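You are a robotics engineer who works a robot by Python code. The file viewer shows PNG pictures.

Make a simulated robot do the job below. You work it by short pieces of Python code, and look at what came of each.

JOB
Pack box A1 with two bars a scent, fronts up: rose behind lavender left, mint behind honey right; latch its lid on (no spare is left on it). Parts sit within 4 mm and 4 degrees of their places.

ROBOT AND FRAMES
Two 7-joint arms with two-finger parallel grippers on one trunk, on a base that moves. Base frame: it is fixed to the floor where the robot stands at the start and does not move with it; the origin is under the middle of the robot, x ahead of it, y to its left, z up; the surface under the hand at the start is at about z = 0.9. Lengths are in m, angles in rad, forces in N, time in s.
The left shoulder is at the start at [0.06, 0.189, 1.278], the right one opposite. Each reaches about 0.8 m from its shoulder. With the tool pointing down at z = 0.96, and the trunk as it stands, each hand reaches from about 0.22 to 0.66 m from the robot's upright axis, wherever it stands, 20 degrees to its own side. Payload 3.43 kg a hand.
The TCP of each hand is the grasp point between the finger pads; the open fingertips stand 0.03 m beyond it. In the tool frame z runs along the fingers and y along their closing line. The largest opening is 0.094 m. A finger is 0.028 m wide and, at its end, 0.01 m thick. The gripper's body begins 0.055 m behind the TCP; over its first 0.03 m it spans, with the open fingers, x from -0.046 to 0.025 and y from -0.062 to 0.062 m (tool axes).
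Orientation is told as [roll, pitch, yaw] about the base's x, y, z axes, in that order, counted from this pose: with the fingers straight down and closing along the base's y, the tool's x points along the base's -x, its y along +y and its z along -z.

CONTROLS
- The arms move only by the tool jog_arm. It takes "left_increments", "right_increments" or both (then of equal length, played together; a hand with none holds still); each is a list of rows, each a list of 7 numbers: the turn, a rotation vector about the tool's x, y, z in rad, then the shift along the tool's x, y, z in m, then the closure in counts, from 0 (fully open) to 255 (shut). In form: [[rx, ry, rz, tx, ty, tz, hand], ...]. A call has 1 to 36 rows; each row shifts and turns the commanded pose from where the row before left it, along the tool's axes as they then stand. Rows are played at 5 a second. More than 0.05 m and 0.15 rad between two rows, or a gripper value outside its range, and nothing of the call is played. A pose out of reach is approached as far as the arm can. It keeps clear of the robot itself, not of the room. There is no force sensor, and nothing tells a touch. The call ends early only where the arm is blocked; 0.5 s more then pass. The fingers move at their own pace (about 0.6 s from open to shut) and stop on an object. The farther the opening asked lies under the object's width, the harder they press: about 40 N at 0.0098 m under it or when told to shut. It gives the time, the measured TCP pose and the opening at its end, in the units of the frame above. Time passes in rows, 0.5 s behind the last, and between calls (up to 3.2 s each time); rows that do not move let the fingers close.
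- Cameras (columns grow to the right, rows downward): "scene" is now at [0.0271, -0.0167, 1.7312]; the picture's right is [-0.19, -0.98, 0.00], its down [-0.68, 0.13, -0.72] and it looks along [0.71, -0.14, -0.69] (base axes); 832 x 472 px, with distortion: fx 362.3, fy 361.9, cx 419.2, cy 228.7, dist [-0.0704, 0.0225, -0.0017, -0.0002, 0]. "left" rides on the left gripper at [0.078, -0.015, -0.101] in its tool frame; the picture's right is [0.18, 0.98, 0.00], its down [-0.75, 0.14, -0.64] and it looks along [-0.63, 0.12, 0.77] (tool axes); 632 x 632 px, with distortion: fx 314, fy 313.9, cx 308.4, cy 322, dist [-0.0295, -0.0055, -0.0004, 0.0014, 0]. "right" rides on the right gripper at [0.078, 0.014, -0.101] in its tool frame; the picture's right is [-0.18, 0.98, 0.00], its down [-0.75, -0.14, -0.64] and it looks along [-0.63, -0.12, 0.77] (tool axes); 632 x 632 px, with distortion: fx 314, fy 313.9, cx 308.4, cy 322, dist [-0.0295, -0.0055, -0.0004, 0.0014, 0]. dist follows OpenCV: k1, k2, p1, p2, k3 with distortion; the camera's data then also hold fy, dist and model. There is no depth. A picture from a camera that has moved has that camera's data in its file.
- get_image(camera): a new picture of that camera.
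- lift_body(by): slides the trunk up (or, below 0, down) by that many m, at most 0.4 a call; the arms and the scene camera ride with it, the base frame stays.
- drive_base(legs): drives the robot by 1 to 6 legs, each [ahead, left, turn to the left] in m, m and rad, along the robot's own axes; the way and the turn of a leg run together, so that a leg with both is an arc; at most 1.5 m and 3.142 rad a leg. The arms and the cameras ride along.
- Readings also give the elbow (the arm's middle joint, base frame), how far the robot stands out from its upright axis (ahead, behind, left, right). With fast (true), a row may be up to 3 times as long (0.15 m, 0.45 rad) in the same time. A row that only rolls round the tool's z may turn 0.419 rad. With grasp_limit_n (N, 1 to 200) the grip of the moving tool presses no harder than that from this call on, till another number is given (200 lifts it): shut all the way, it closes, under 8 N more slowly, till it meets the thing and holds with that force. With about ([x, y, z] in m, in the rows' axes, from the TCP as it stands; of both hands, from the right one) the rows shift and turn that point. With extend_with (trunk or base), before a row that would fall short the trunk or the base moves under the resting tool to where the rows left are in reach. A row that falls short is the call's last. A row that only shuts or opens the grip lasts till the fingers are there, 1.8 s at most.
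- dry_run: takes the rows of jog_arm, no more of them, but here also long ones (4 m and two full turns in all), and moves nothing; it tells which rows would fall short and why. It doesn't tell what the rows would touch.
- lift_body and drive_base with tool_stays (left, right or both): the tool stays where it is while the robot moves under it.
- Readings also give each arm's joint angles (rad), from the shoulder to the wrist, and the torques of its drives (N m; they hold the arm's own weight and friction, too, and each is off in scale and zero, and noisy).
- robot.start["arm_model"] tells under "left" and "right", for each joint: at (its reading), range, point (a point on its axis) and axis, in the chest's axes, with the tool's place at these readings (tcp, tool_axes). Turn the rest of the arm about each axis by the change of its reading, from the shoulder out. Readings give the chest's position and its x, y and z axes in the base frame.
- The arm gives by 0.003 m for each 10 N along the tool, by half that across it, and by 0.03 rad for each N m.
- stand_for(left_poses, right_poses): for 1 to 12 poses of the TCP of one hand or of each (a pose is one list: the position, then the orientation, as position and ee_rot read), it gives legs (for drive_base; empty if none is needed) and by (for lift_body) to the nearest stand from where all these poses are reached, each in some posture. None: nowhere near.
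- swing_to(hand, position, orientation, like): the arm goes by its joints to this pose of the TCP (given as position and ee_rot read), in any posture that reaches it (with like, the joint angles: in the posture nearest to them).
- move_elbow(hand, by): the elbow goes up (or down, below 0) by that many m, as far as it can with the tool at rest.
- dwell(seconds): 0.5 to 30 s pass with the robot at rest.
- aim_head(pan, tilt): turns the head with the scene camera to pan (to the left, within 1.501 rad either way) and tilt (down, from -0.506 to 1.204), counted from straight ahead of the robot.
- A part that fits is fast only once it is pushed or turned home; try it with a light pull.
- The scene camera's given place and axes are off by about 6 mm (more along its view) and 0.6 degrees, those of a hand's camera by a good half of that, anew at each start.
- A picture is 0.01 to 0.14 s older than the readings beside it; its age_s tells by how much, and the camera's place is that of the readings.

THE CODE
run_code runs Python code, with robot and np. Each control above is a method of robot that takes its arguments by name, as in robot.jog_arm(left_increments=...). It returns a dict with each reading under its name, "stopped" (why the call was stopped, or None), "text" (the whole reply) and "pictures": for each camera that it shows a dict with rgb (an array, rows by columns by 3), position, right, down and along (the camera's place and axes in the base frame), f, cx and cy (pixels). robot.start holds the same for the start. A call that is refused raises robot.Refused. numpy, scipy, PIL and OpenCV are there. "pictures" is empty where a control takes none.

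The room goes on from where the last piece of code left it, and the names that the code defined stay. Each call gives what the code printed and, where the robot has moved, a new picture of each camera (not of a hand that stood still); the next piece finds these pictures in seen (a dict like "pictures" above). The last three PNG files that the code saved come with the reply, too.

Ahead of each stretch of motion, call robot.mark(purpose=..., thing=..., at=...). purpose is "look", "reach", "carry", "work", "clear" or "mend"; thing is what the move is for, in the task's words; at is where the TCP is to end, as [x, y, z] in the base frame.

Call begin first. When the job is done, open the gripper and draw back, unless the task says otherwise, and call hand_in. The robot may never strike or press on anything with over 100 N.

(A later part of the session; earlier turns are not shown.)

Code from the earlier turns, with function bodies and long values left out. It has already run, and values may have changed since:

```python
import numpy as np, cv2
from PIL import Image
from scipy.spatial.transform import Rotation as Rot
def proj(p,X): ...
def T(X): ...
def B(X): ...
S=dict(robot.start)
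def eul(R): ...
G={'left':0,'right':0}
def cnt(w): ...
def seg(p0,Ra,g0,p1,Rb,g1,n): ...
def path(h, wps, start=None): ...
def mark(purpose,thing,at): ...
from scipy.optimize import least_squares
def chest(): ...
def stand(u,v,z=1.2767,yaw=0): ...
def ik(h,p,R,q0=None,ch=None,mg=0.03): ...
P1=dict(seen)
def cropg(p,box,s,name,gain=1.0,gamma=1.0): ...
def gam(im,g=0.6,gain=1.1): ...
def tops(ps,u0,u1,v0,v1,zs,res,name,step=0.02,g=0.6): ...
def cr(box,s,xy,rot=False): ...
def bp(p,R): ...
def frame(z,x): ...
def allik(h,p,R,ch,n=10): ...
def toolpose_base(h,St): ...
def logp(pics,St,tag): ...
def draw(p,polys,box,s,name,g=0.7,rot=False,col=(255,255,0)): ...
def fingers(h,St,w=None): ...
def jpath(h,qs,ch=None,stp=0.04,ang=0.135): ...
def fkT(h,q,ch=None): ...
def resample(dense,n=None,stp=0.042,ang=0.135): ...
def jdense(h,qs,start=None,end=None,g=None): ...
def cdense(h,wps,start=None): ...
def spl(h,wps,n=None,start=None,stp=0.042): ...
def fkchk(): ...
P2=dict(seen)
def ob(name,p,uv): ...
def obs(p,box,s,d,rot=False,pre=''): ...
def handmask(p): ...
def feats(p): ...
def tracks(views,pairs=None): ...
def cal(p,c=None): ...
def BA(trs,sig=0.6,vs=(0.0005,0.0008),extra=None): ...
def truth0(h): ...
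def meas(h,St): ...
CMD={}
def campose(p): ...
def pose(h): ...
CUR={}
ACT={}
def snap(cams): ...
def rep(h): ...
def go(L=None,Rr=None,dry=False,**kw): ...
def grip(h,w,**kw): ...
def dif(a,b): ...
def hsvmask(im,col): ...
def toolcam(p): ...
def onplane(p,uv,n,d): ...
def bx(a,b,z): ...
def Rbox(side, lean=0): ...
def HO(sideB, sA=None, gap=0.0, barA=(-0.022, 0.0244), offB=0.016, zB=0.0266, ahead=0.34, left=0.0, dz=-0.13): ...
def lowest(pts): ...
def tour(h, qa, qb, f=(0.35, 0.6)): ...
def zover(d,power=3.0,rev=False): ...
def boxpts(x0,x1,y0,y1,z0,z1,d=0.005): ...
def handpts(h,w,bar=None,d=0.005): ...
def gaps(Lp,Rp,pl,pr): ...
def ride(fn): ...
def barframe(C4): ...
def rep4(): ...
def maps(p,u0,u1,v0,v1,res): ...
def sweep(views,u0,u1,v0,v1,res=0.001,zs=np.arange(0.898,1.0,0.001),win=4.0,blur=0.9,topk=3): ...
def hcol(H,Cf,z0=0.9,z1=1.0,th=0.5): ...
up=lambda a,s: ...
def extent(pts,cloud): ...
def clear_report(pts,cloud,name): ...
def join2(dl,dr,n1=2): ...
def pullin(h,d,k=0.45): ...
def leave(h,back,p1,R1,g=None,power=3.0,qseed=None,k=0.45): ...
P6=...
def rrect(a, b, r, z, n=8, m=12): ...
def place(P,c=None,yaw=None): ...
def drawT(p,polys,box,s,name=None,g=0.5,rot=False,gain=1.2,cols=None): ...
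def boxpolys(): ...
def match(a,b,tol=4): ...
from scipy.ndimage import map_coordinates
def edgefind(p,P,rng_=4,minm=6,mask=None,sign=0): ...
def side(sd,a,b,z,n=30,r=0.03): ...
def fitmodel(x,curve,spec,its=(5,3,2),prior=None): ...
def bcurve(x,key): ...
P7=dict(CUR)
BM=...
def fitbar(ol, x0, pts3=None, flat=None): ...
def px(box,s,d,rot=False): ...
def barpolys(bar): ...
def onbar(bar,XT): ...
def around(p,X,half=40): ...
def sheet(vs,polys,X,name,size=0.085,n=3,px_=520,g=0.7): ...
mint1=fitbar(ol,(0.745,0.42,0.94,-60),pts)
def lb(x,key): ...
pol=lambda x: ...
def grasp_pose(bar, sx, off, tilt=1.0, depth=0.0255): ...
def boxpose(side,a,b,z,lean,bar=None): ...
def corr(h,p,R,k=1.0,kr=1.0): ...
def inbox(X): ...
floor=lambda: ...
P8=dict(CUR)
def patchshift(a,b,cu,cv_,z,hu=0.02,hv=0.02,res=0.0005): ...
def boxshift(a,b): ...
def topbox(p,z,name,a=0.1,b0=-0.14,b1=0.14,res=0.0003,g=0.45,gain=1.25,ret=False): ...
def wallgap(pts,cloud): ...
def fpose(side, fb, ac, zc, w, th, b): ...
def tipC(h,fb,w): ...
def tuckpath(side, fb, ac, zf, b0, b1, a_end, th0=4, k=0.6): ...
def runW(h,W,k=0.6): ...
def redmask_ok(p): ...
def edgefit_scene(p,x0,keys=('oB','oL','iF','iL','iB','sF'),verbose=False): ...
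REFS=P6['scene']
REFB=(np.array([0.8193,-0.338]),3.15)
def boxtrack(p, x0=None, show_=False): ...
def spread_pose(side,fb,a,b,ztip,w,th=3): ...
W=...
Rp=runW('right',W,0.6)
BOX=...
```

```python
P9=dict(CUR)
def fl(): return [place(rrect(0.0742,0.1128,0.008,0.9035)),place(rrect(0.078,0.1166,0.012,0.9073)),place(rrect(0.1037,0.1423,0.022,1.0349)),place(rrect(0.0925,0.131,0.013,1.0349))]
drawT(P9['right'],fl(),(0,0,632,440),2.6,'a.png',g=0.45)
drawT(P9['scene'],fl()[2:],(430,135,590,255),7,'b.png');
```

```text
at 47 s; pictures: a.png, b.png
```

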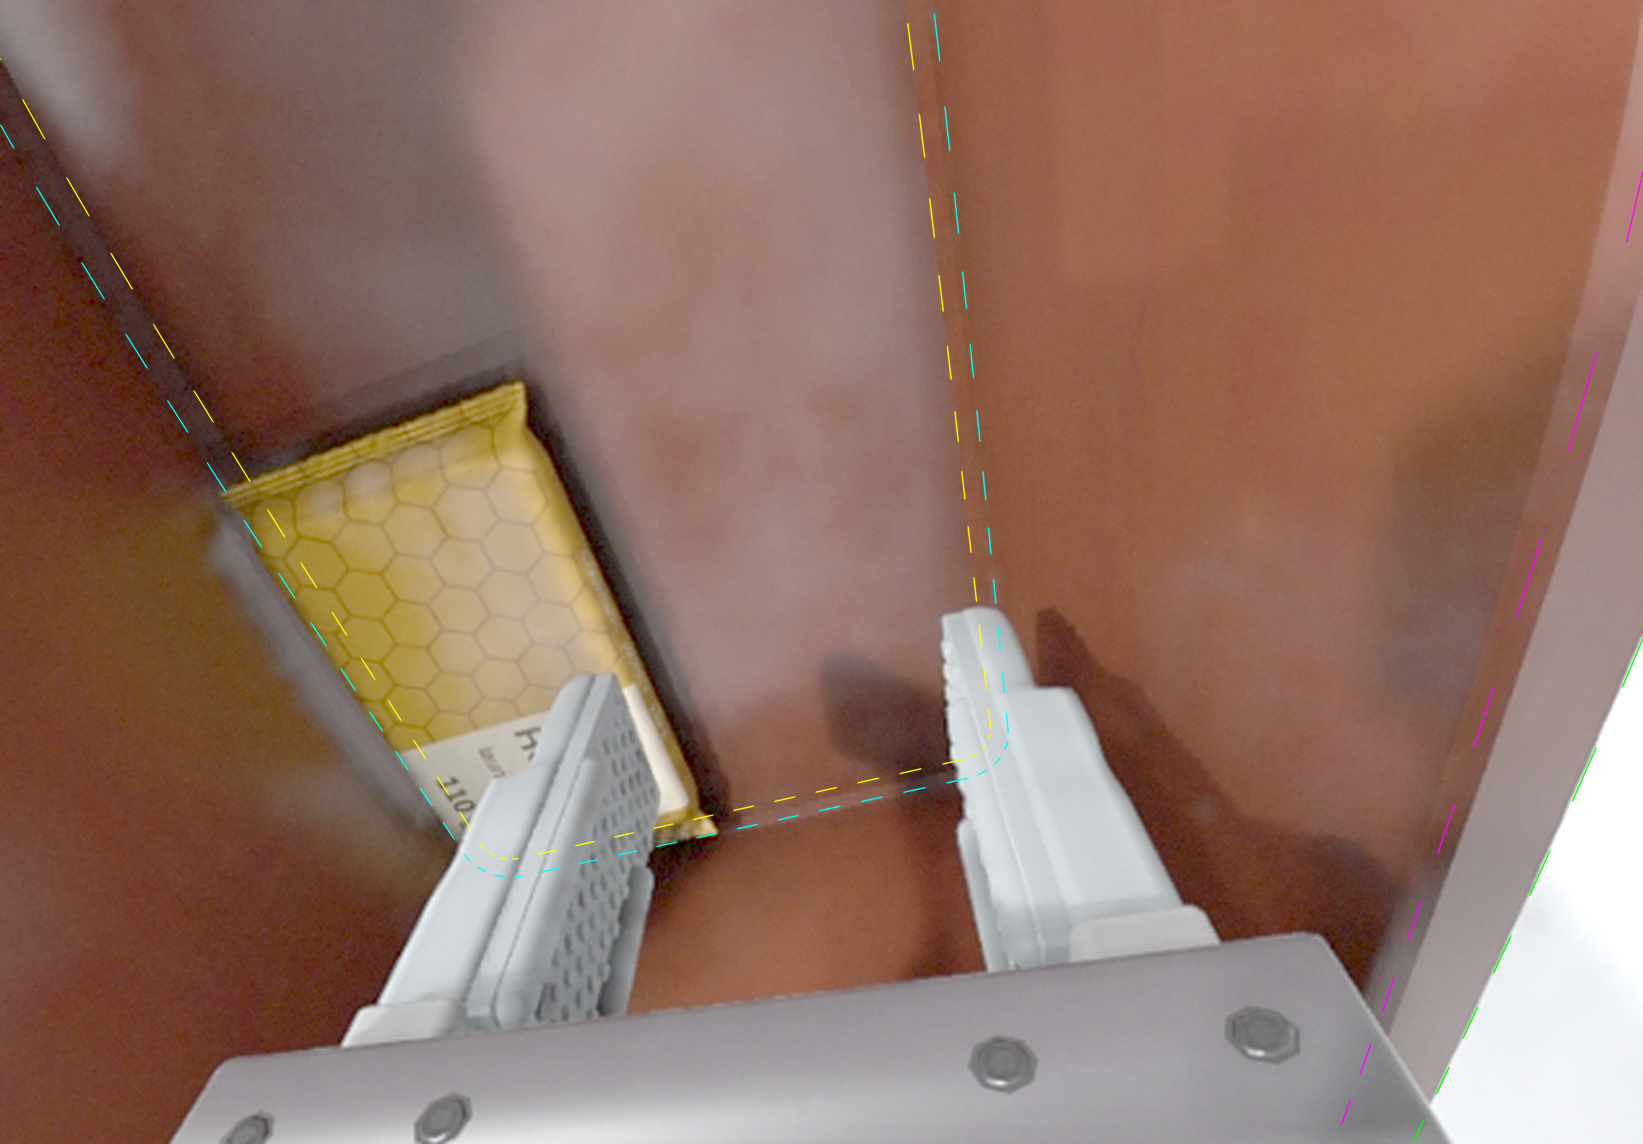

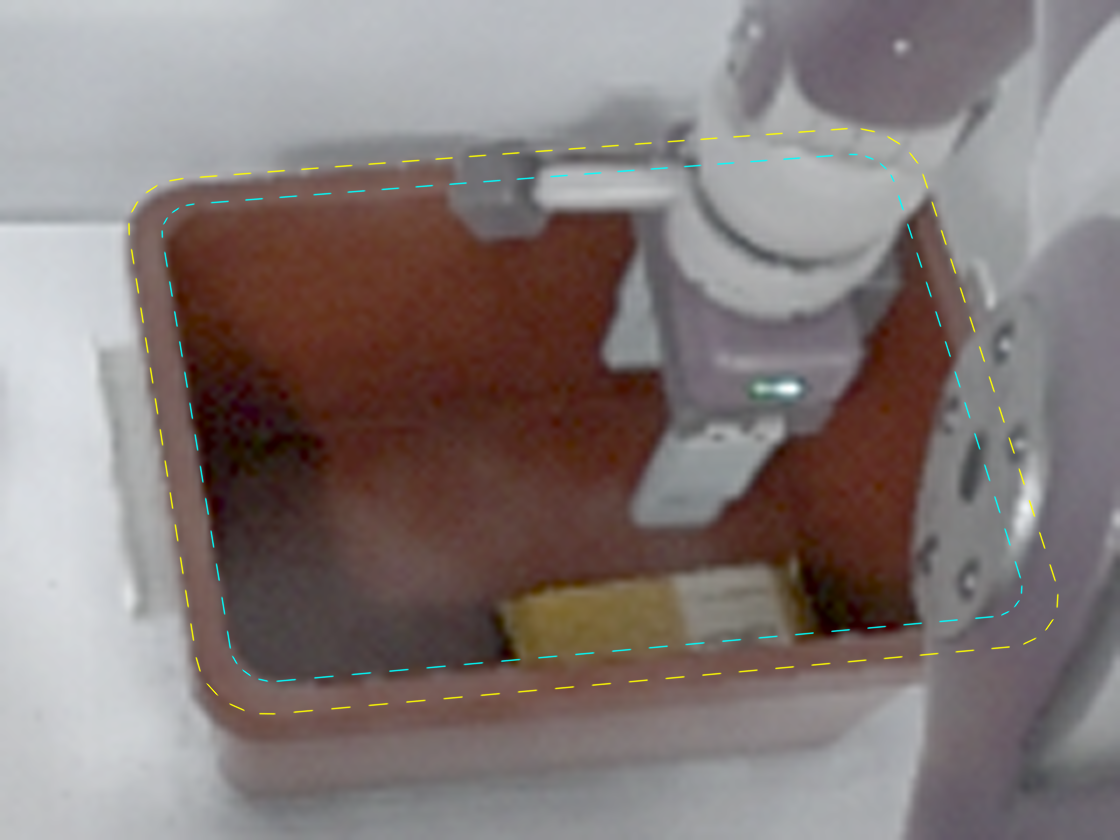

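```python
def inhand(bar,h='left'):
    p,R=ACT[h]; c=R.T@(bar[0]-p); a=R.T@bar[1][:,0]; a=a*np.sign(a[0]); c[1]=0
    t=np.arctan2(a[2],a[0]); return c,Rot.from_rotvec([0,-t,0]).as_matrix()
HOP=dict(ahead=0.34,left=0.0,dz=-0.135)
def HO2(sideB,sA,barA,gap=0.06,offB=0.016,zB=0.0266):
    c,C=chest(); H=c+np.array([HOP['ahead'],HOP['left'],HOP['dz']])
    RA=frame([0,-1,0],[sA,0,0])@barA[1].T; RB=frame([0,1,0],[sideB,0,0])
    return (H-RA@barA[0],RA),(H-RB@np.array([-offB,0,zB+gap]),RB)
def arrive(h,wps,p1,R1,j7,g=None,power=3.5,k=0.45):
    d1=cdense(h,wps); qa=np.array(S[h+'_joint angles'])
    for x in d1[::10]+[d1[-1]]: qa=ik(h,x[0],x[1],qa)[0]
    q1,e,a=ik(h,p1,R1,[0.15,0.6,0.6,1.8,-1.69,-1.58,j7]); print(h,'qa',qa,'q1',q1,round(e,4),round(a,2))
    return d1+zover(pullin(h,jdense(h,tour(h,qa,q1),start=d1[-1],end=(p1,R1),g=g),k),power)[1:]
def sync(dl,dr):
    n=max(len(resample(dl)),len(resample(dr))); return resample(dl,n),resample(dr,n)
def check(Lp,Rp,cl,cR):
    gp=gaps(Lp,Rp,cl,cR); print('gaps',gp); clear_report(Lp,cl,'L'); clear_report(Rp,cR,'R'); print('wall',wallgap(Rp,cR))
    return go(Lp,Rp,dry=True) and max(extent(Lp,cl)[...,0].max(),extent(Rp,cR)[...,0].max())<0.955
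barA=inhand(mint1); print(barA[0],np.degrees(Rot.from_matrix(barA[1]).as_rotvec()))
(pA,RA),(pB,RB)=HO2(-1,1,barA)
pL=CMD['left'][0]; pR=CMD['right'][0]
dl=arrive('left',[(pL+[0,0,0.04],None),(pL+[0.003,-0.015,0.115],None)],pA,RA,-1.5)
dr=arrive('right',[(pR+[-0.02,0.015,0.11],None)],pB,RB,1.6,g=cnt(0.086))
Lp,Rp=sync(dl,dr); cl=handpts('left',0.069,barA[0][[0,2]]); cR=handpts('right',0.07)
print(check(Lp,Rp,cl,cR))
```

```text
[-0.0227  0.      0.0232] [ 0.     -5.7349  0.    ]
left qa [ 0.8468  0.9382  0.1906  1.3261  0.0516  0.6825 -2.0271] q1 [ 0.143   0.6285  0.6798  1.855  -1.6143 -1.5689 -1.5932] 0.0 0.0
right qa [0.181  0.6042 0.3656 1.6754 0.0278 0.4426 1.3277] q1 [ 0.3691  0.6345  0.6735  1.8573 -1.9396 -1.5632  1.5483] 0.0 0.0
gaps [0.66  0.648 0.632 0.618 0.594 0.559 0.518 0.483 0.453 0.427 0.403 0.381 0.349 0.314 0.279 0.225 0.176 0.133 0.096 0.068 0.049 0.038 0.034 0.036
 0.045]
L min z [0.964 1.005 1.041 1.062 1.078 1.092 1.105 1.114 1.122 1.128 1.132 1.136 1.138 1.14  1.142 1.143 1.144 1.145 1.147 1.148 1.149 1.149 1.149 1.149
 1.149] max u 0.892 v -0.142 0.544
R min z [0.996 1.035 1.071 1.091 1.102 1.108 1.114 1.122 1.127 1.132 1.135 1.138 1.14  1.141 1.143 1.145 1.146 1.147 1.148 1.148 1.148 1.148 1.148 1.148
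 1.148] max u 0.89 v -0.464 -0.169
wall [  16.4   67.  9000.  9000.  9000.  9000.  9000.  9000.  9000.  9000.  9000.  9000.  9000.  9000.  9000.  9000.  9000.  9000.  9000.  9000.  9000.
 9000.  9000.  9000.  9000. ]
25 every row is in reach
True
at 47 s; pictures: scene
```

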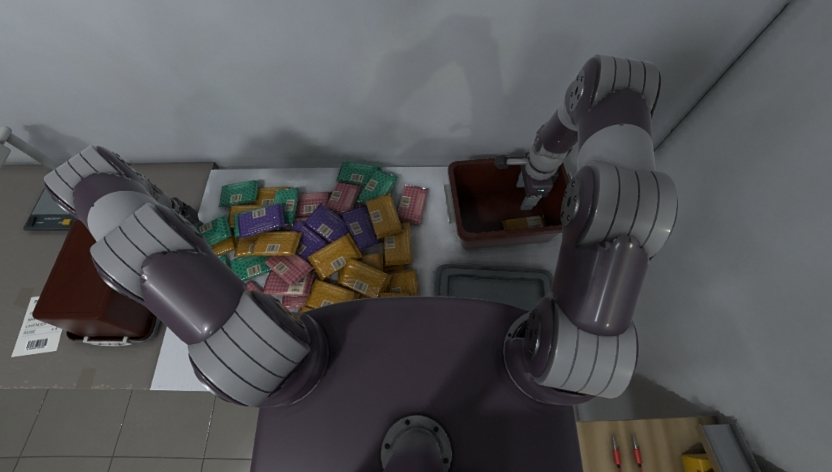

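```python
def ease(h,pts,first=True,last=True):
    def mid(a,b,f): return (a[0]+(b[0]-a[0])*f,a[1]@Rot.from_rotvec(Rot.from_matrix(a[1].T@b[1]).as_rotvec()*f).as_matrix(),a[2]+(b[2]-a[2])*f)
    s=CMD[h]+(G[h],); out=list(pts)
    if last: out=out[:-1]+[mid(out[-2] if len(out)>1 else s,out[-1],0.67),out[-1]]
    if first: out=[mid(s,out[0],0.33)]+out
    return out
def rebase(h,k=0.5):
    # draw the commanded-pose estimate toward the measured pose
    p,R=CMD[h]; pa,Ra=ACT[h]; CMD[h]=(p+k*(pa-p),Rot.from_rotvec(k*Rot.from_matrix(Ra@R.T).as_rotvec()).as_matrix()@R)
mark('carry','mint bar',pA)
go(ease('left',Lp),ease('right',Rp)); snap(['scene']); PH=dict(CUR)
def heldbar(h,barA):
    p,R=ACT[h]; Rb=R@barA[1]; return p+R@barA[0],Rb
def finpoly(bar):
    c,R=bar; return [np.vstack([np.linspace(BM[a],BM[b],13) for a,b in(('pp','pm'),('pm','mm'),('mm','mp'),('mp','pp'))])@R.T+c]
hb=heldbar('left',barA); p,R=ACT['right']; print('bar in right',R.T@(hb[0]-p),R.T@hb[1][:,0])
BH=(205,115,405,345)
drawT(PH['right'],finpoly(hb),BH,5,'a.png',g=0.6);
```

```text
left at [ 0.7212 -0.0927  1.1972] ypr [-174.7   -0.2   90.2] act-cmd [-2.6  0.  -1. ] [-0.19  0.22 -0.48] read-act [ 0.  -0.9  1.5] w 0.0684 q [0.143, 0.344, 1.012, 1.662, -1.623, -1.58, -1.443]
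right at [ 0.6863 -0.2046  1.1981] ypr [ 0.1  0.2 89.8] act-cmd [-1.3  0.  -0.1] [-0.21  0.22  0.14] read-act [ 0.2 -1.4  0.3] w 0.0854 q [0.372, 0.557, 0.656, 1.916, -1.943, -1.571, 1.585]
bar in right [-0.0147 -0.0004  0.0868] [-0.9999  0.0001 -0.0109]
at 54 s; pictures: scene, right, left, a.png
```

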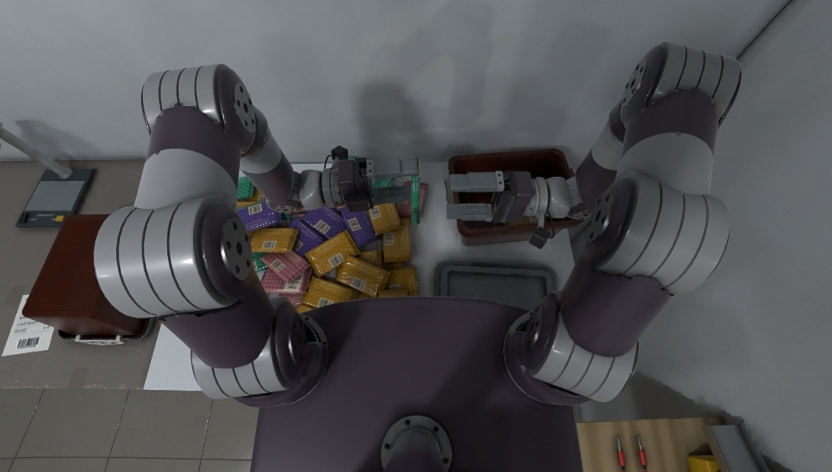

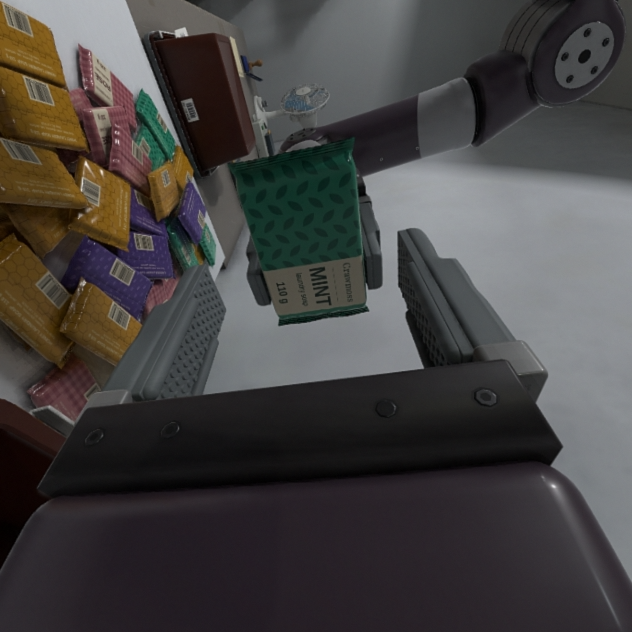

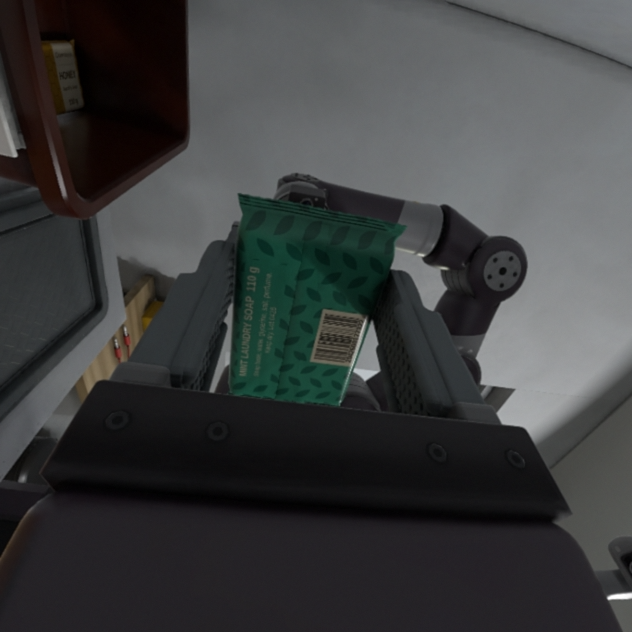

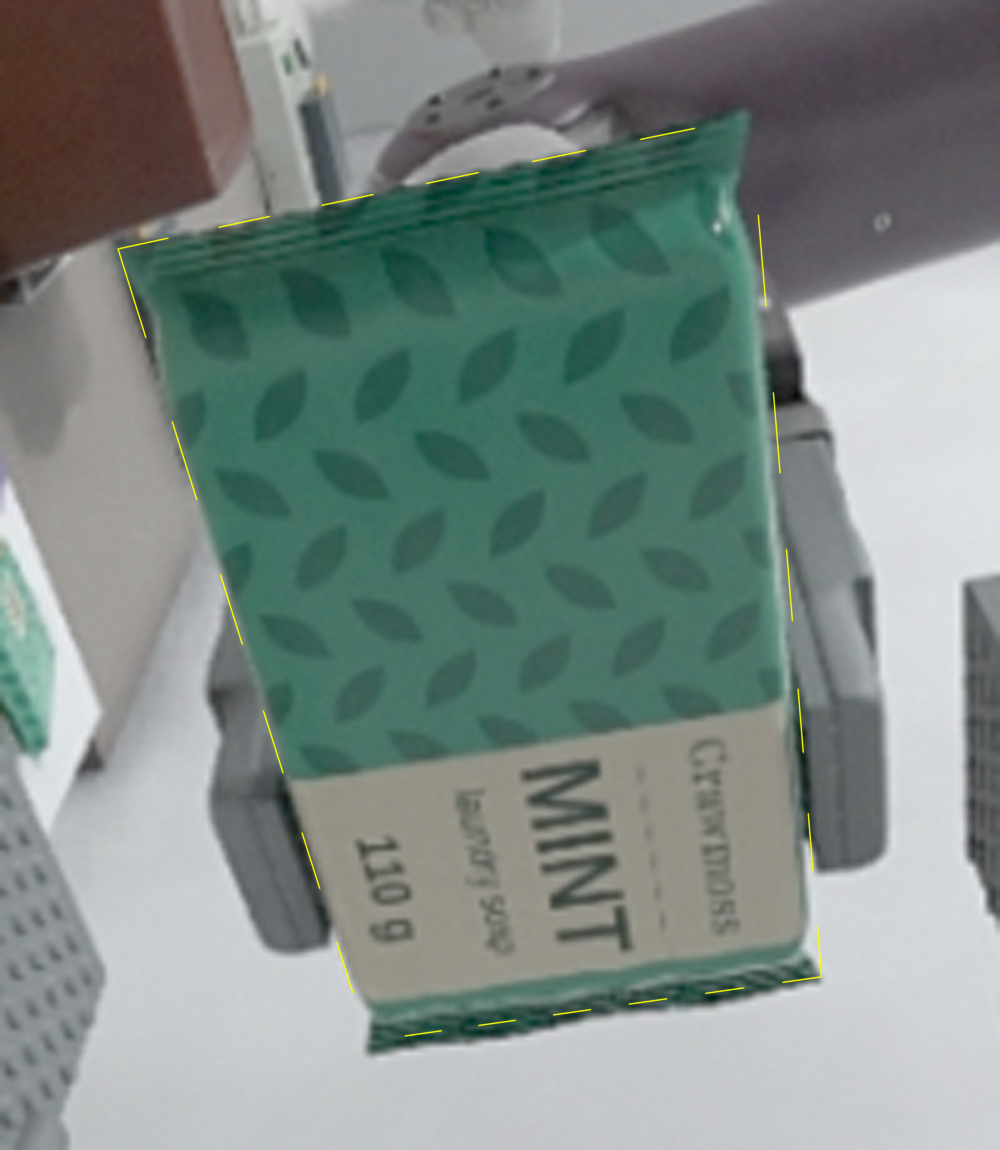

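```python
def handover(barA,thing,offB=0.016,zB=0.0268,d=None):
    hb=heldbar('left',barA); c=hb[0] if d is None else hb[0]+d
    pa,Ra=ACT['right']; x=hb[1][:,0]*np.sign(hb[1][:,0]@Ra[:,0]); Rt=frame(-hb[1][:,2],x)
    tgt=c-Rt@np.array([-offB,0,zB]); t2,R2=corr('right',tgt,Rt,0.7,0.7)
    Rp=path('right',[(t2-R2[:,2]*0.018,R2,None,2),(t2,None,None,2)])
    gp=gaps([ACT['left']+(0,)],[(tgt,Rt,0)],handpts('left',0.069),handpts('right',0.086)); print('gap',gp); assert gp[0]>0.005
    mark('reach',thing,tgt); go(None,Rp)
    p,R=ACT['right']; bb=R.T@(c-p); print('bar in right',bb); assert abs(bb[1])<0.004 and abs(bb[2]-zB)<0.003
    grip('right',0.0,grasp_limit_n=25); assert 0.066<S['right_gripper_width']<0.071
    p,R=ACT['right']; bb=R.T@(c-p); bb[1]=0
    mark('clear',thing,CMD['left'][0]); grip('left',0.084); snap(['right']); return bb
barB=handover(barA,'mint bar'); print(barB); PH2=dict(CUR)
LV=np.array([0.785,0.285,0.96])
def multi(vs,X,name,size=0.085,n=2,px_=760,g=0.7):
    ims=[];bs=[]
    for p in vs:
        half=int(np.clip(size*p['f']/np.linalg.norm(T(p['position'])-X),20,230)); b=around(p,X,half); bs.append((b,px_/(2*half)))
        ims.append(cv2.resize(gam(p['rgb'],g)[b[1]:b[3],b[0]:b[2]],(px_,px_),interpolation=cv2.INTER_CUBIC))
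    while len(ims)%n: ims.append(ims[0]*0)
    Image.fromarray(np.vstack([np.hstack(ims[i:i+n]) for i in range(0,len(ims),n)])).save(name); return bs
def mpx(bs,i,d,n=2,px_=760): return {k:cr(bs[i][0],bs[i][1],(v[0]-(i%n)*px_,v[1]-(i//n)*px_)) for k,v in d.items()}
VS=[P7['left'],PH2['right'],P9['scene'],P1['scene']]; bs=multi(VS,LV,'a.png')
```

```text
gap [0.01]
right at [ 0.6836 -0.144   1.1979] ypr [-0.4  0.4 89.9] act-cmd [-1.9  0.6  0.3] [-0.02  0.3   0.17] read-act [-1.3 -0.9 -0.5] w 0.0854 q [0.161, 0.562, 0.681, 1.97, -1.723, -1.559, 1.504]
bar in right [-0.017  -0.0004  0.0262]
right at [ 0.6832 -0.1439  1.1977] ypr [-0.4  0.5 89.9] act-cmd [-2.3  0.6  0.1] [-0.01  0.45  0.2 ] read-act [-1.3 -0.9 -0.5] w 0.0682 q [0.161, 0.562, 0.682, 1.97, -1.723, -1.557, 1.506]
left at [ 0.7211 -0.0929  1.1978] ypr [-174.8   -0.3   90.2] act-cmd [-2.7 -0.2 -0.4] [-0.21  0.3  -0.51] read-act [-0.9 -0.6  0.3] w 0.0844 q [0.145, 0.361, 1.021, 1.649, -1.623, -1.58, -1.456]
[-0.0174  0.      0.0262]
at 57 s; pictures: scene, right, left, a.png
```

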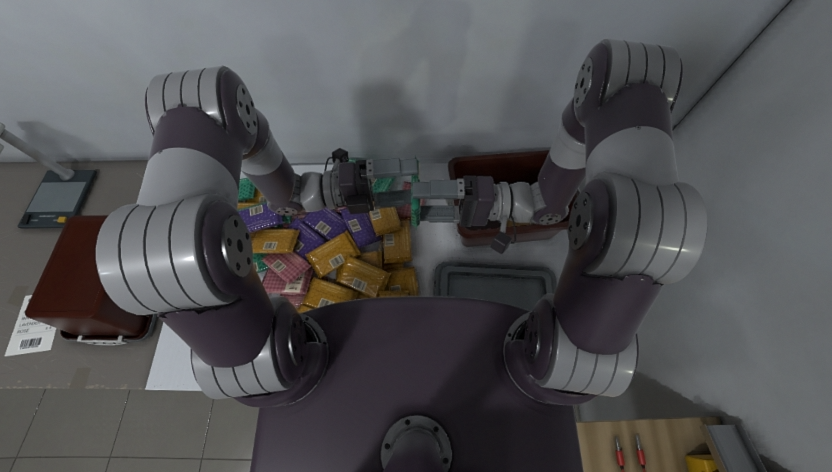

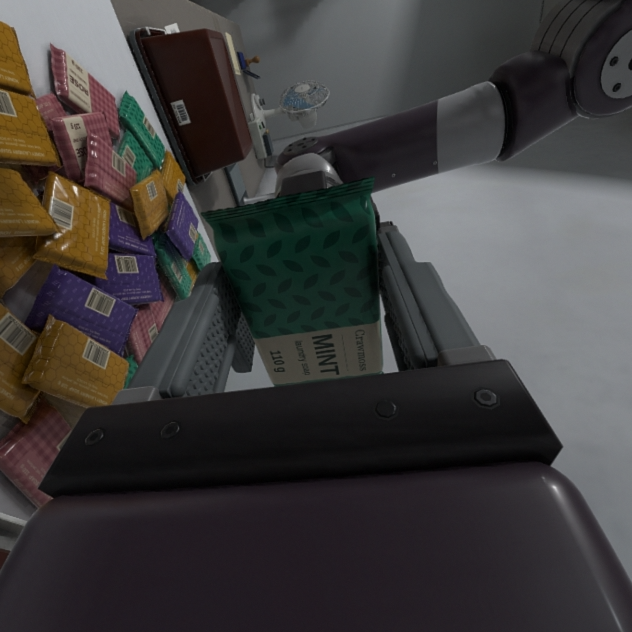

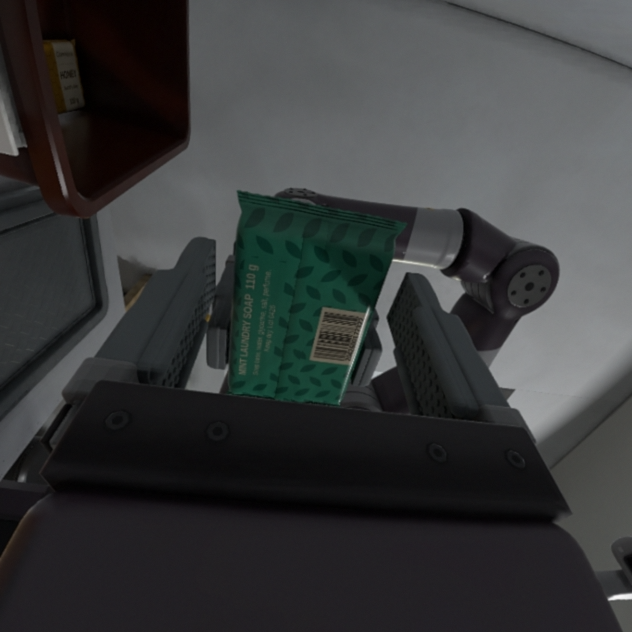

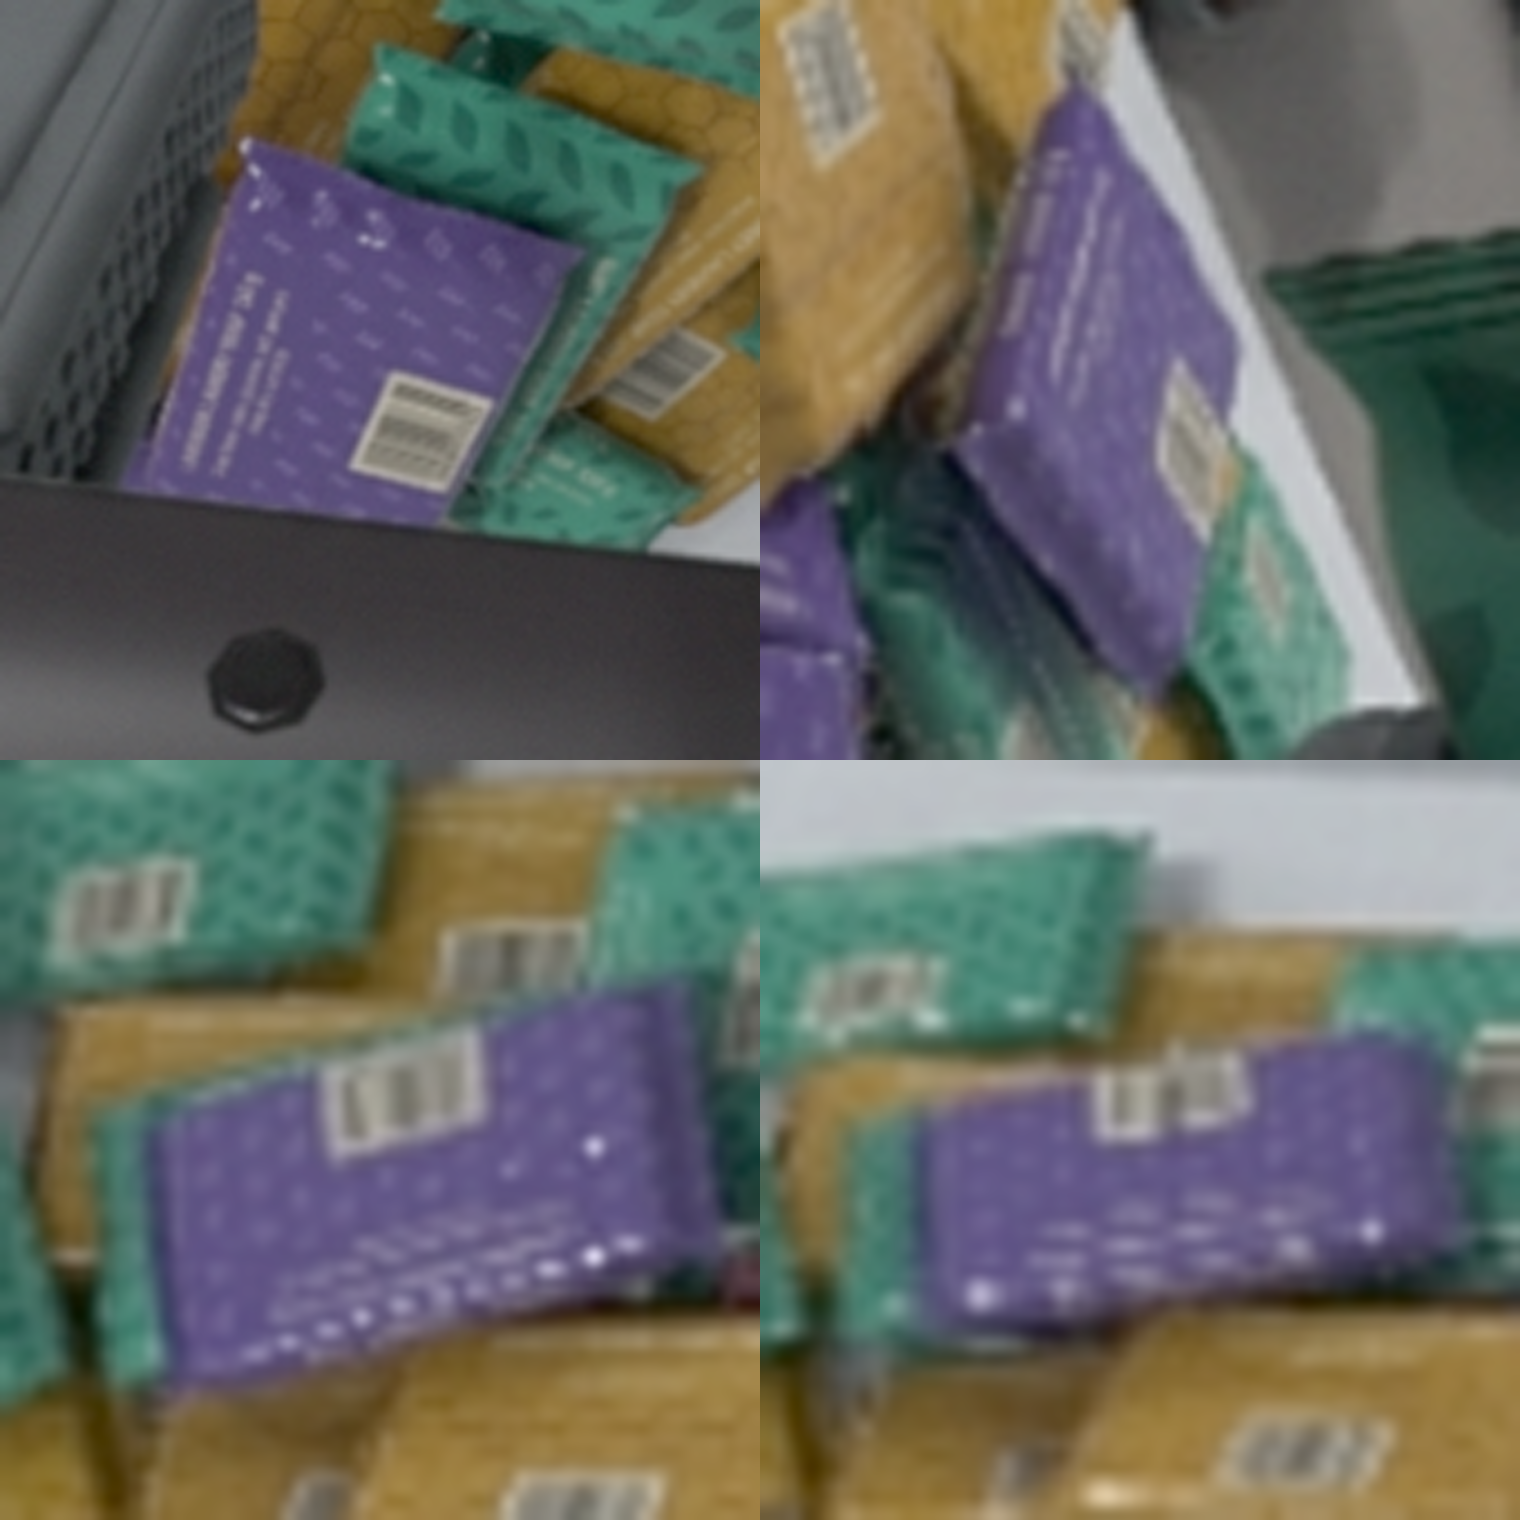

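```python
print(chest()[0])
ol=[(VS[0],mpx(bs,0,dict(mm=(245,140),mp=(585,250),mi=(392,372),mo=(490,397),po=(450,492),pi=(350,468)))),
    (VS[1],mpx(bs,1,dict(pm=(945,445),pp=(1160,700),mi=(1180,358),pi=(1155,462),po=(1212,543)))),
    (VS[2],mpx(bs,2,dict(mi=(335,1162),pi=(490,1122),mo=(322,1072),po=(482,1032))))]
lav1=fitbar(ol,(0.785,0.285,0.96,-75))
sheet(VS+[P1['left'],P2['left']],barpolys(lav1),lav1[0],'a.png')
VS=[PH2['right'],P1['left'],P9['scene'],P2['left']]; bs=multi(VS,np.array([0.72,0.23,0.95]),'b.png')
```

```text
[ 0.3635 -0.1197  1.3185]
bar [0.7795 0.2759 0.9573] yaw a -72.7 slope a,b [1.9 0.4] res 1.0 0.48
at 57 s; pictures: a.png, b.png
```

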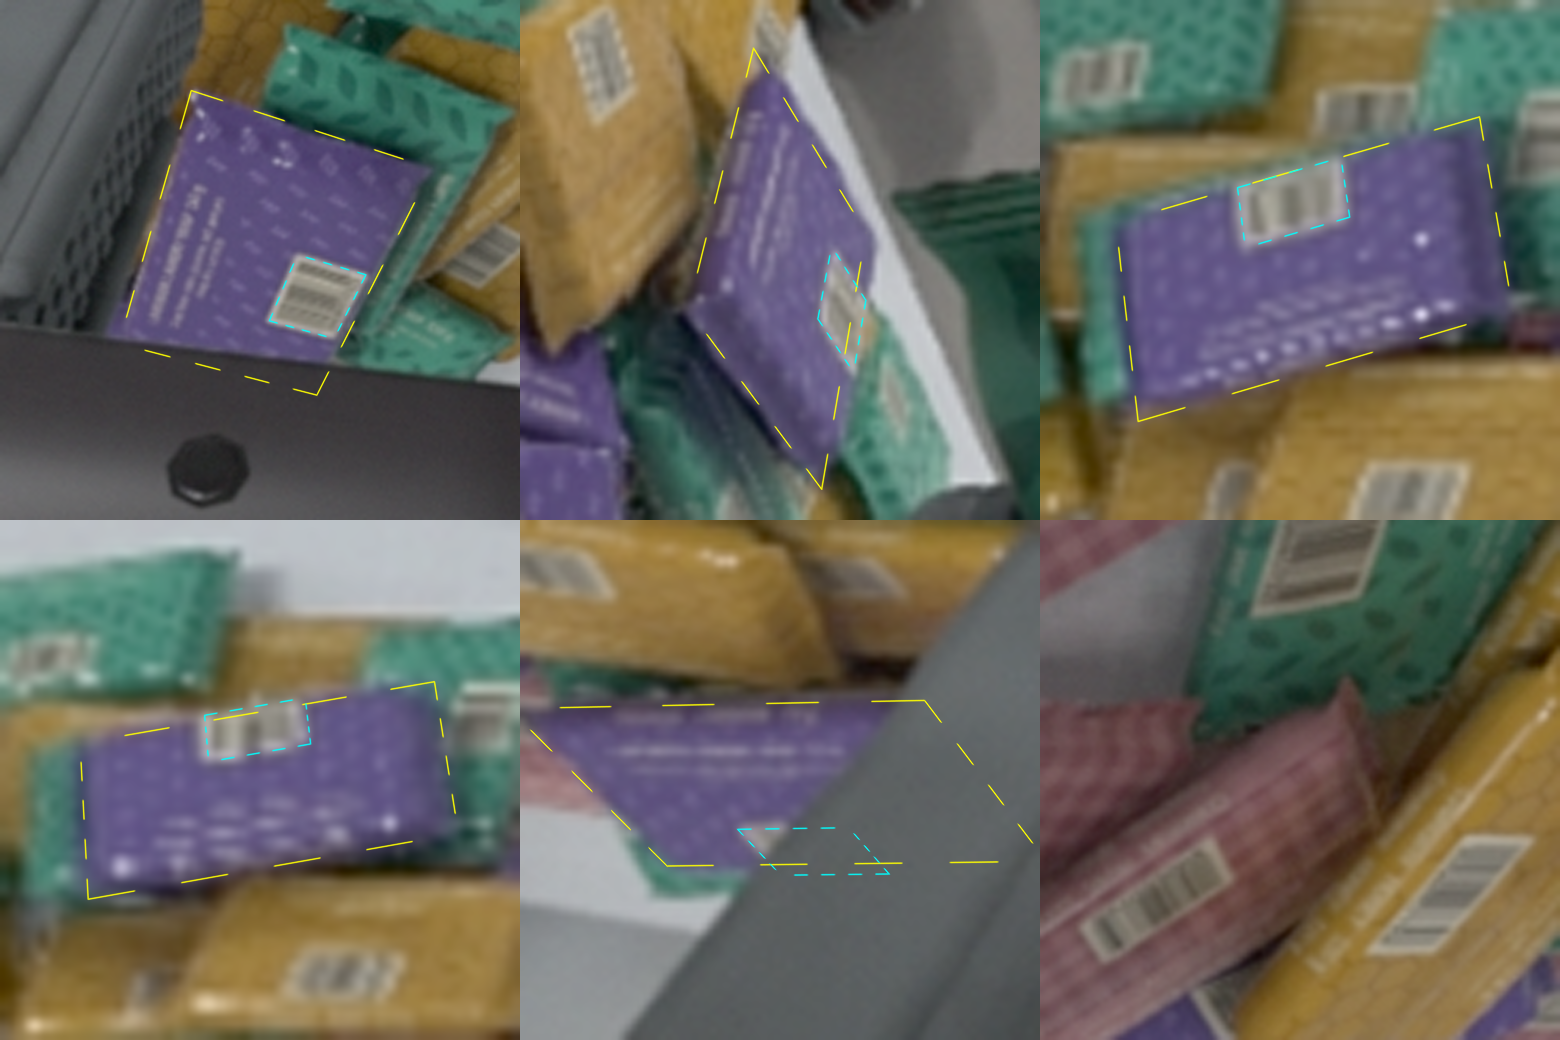

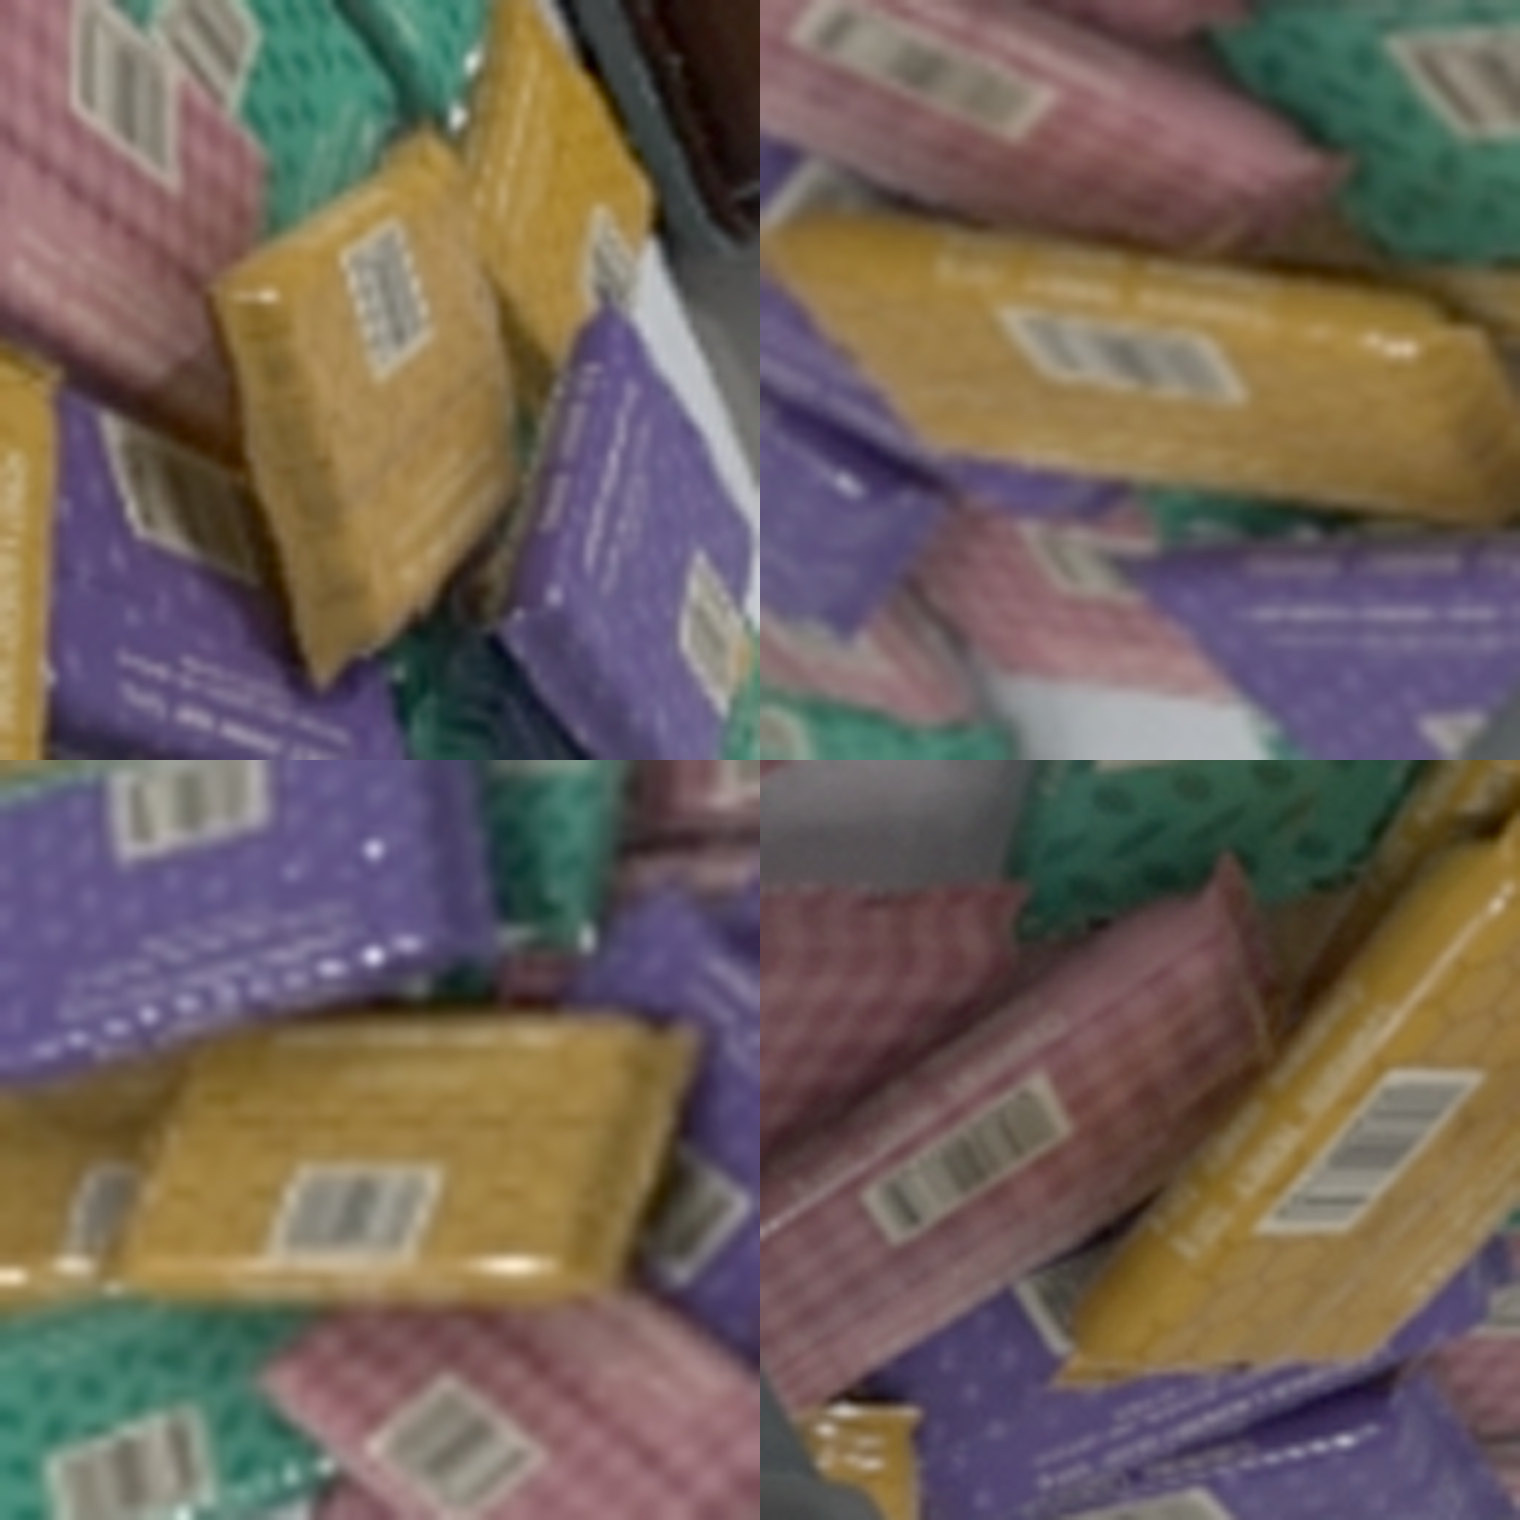

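```python
def inhandB():
    # near seam of the held bar in the right tool frame, from its two corners
    return toolcam(CUR['right'])
tc=toolcam(PH2['right']); print(onplane(tc,[(201.5,213),(374.5,177)],[0,0,1],barB[2]))
pgL,RgL=grasp_pose(lav1,-1,-0.022); print(pgL,eul(RgL))
for h in('left','right'): rebase(h,0.5)
ph,Rh=boxpose(-1,0.036,-0.061,1.075,2)
Lp,Rp=join2(leave('left',0.035,pgL-RgL[:,2]*0.075,RgL),leave('right',0.02,ph,Rh))
cl=handpts('left',0.084); cR=handpts('right',0.069,barB[[0,2]])
if check(Lp,Rp,cl,cR):
    mark('carry','mint bar',ph); go(ease('left',Lp,False),ease('right',Rp,False)); snap(['scene']); P10=dict(CUR)
    BOX=boxtrack(CUR['scene'])
    sheet([CUR['left']],barpolys(lav1),lav1[0],'a.png',n=1,px_=1000,size=0.1)
    drawT(CUR['right'],fl(),(0,0,632,440),2.4,'b.png',g=0.45)
```

```text
[[ 0.0381 -0.0349  0.0262]
 [ 0.0391  0.0348  0.0262]]
[0.7725 0.2976 0.982 ] [-72.6839  -1.9144   0.4468]
left q1 [ 0.5996  0.6949  0.4013  1.5443  0.0709  0.5042 -1.9307] 0.0 0.01
right q1 [0.1796 0.6282 0.344  1.5601 0.0173 0.5756 1.2868] 0.0 0.0
gaps [0.015 0.042 0.043 0.051 0.064 0.082 0.103 0.128 0.16  0.2   0.245 0.273 0.296 0.32  0.346 0.368 0.382 0.398 0.414 0.431 0.449 0.47  0.5   0.534]
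L min z [1.141 1.141 1.141 1.141 1.141 1.141 1.141 1.141 1.14  1.138 1.137 1.134 1.132 1.129 1.125 1.12  1.115 1.108 1.099 1.091 1.083 1.074 1.054 1.026] max u 0.865 v -0.107 0.405
R min z [1.148 1.148 1.148 1.148 1.148 1.148 1.148 1.147 1.146 1.144 1.143 1.141 1.14  1.138 1.136 1.133 1.13  1.126 1.12  1.113 1.106 1.099 1.088 1.066] max u 0.9 v -0.471 -0.12
wall [9000. 9000. 9000. 9000. 9000. 9000. 9000. 9000. 9000. 9000. 9000. 9000. 9000. 9000. 9000. 9000. 9000. 9000. 9000. 9000. 9000. 9000. 9000. 9000.]
24 every row is in reach
left at [0.7692 0.2975 1.055 ] ypr [-72.6  -2.1   0.4] act-cmd [-2.1 -2.4 -2. ] [-0.18 -0.04  0.06] read-act [-0.1 -1.9  0.4] w 0.0844 q [0.593, 0.627, 0.517, 1.491, 0.077, 0.51, -1.929]
right at [ 0.8505 -0.3841  1.1   ] ypr [-85.1  -0.1   2.1] act-cmd [ 1.  -0.1 -1.1] [-0.13 -0.1  -0.23] read-act [-2.1  0.3  0.8] w 0.0682 q [0.182, 0.696, 0.192, 1.669, 0.014, 0.548, 1.29]
box [ 0.81   -0.3438] 5.24 med 3.2
at 63 s; pictures: scene, right, left, a.png, b.png
```

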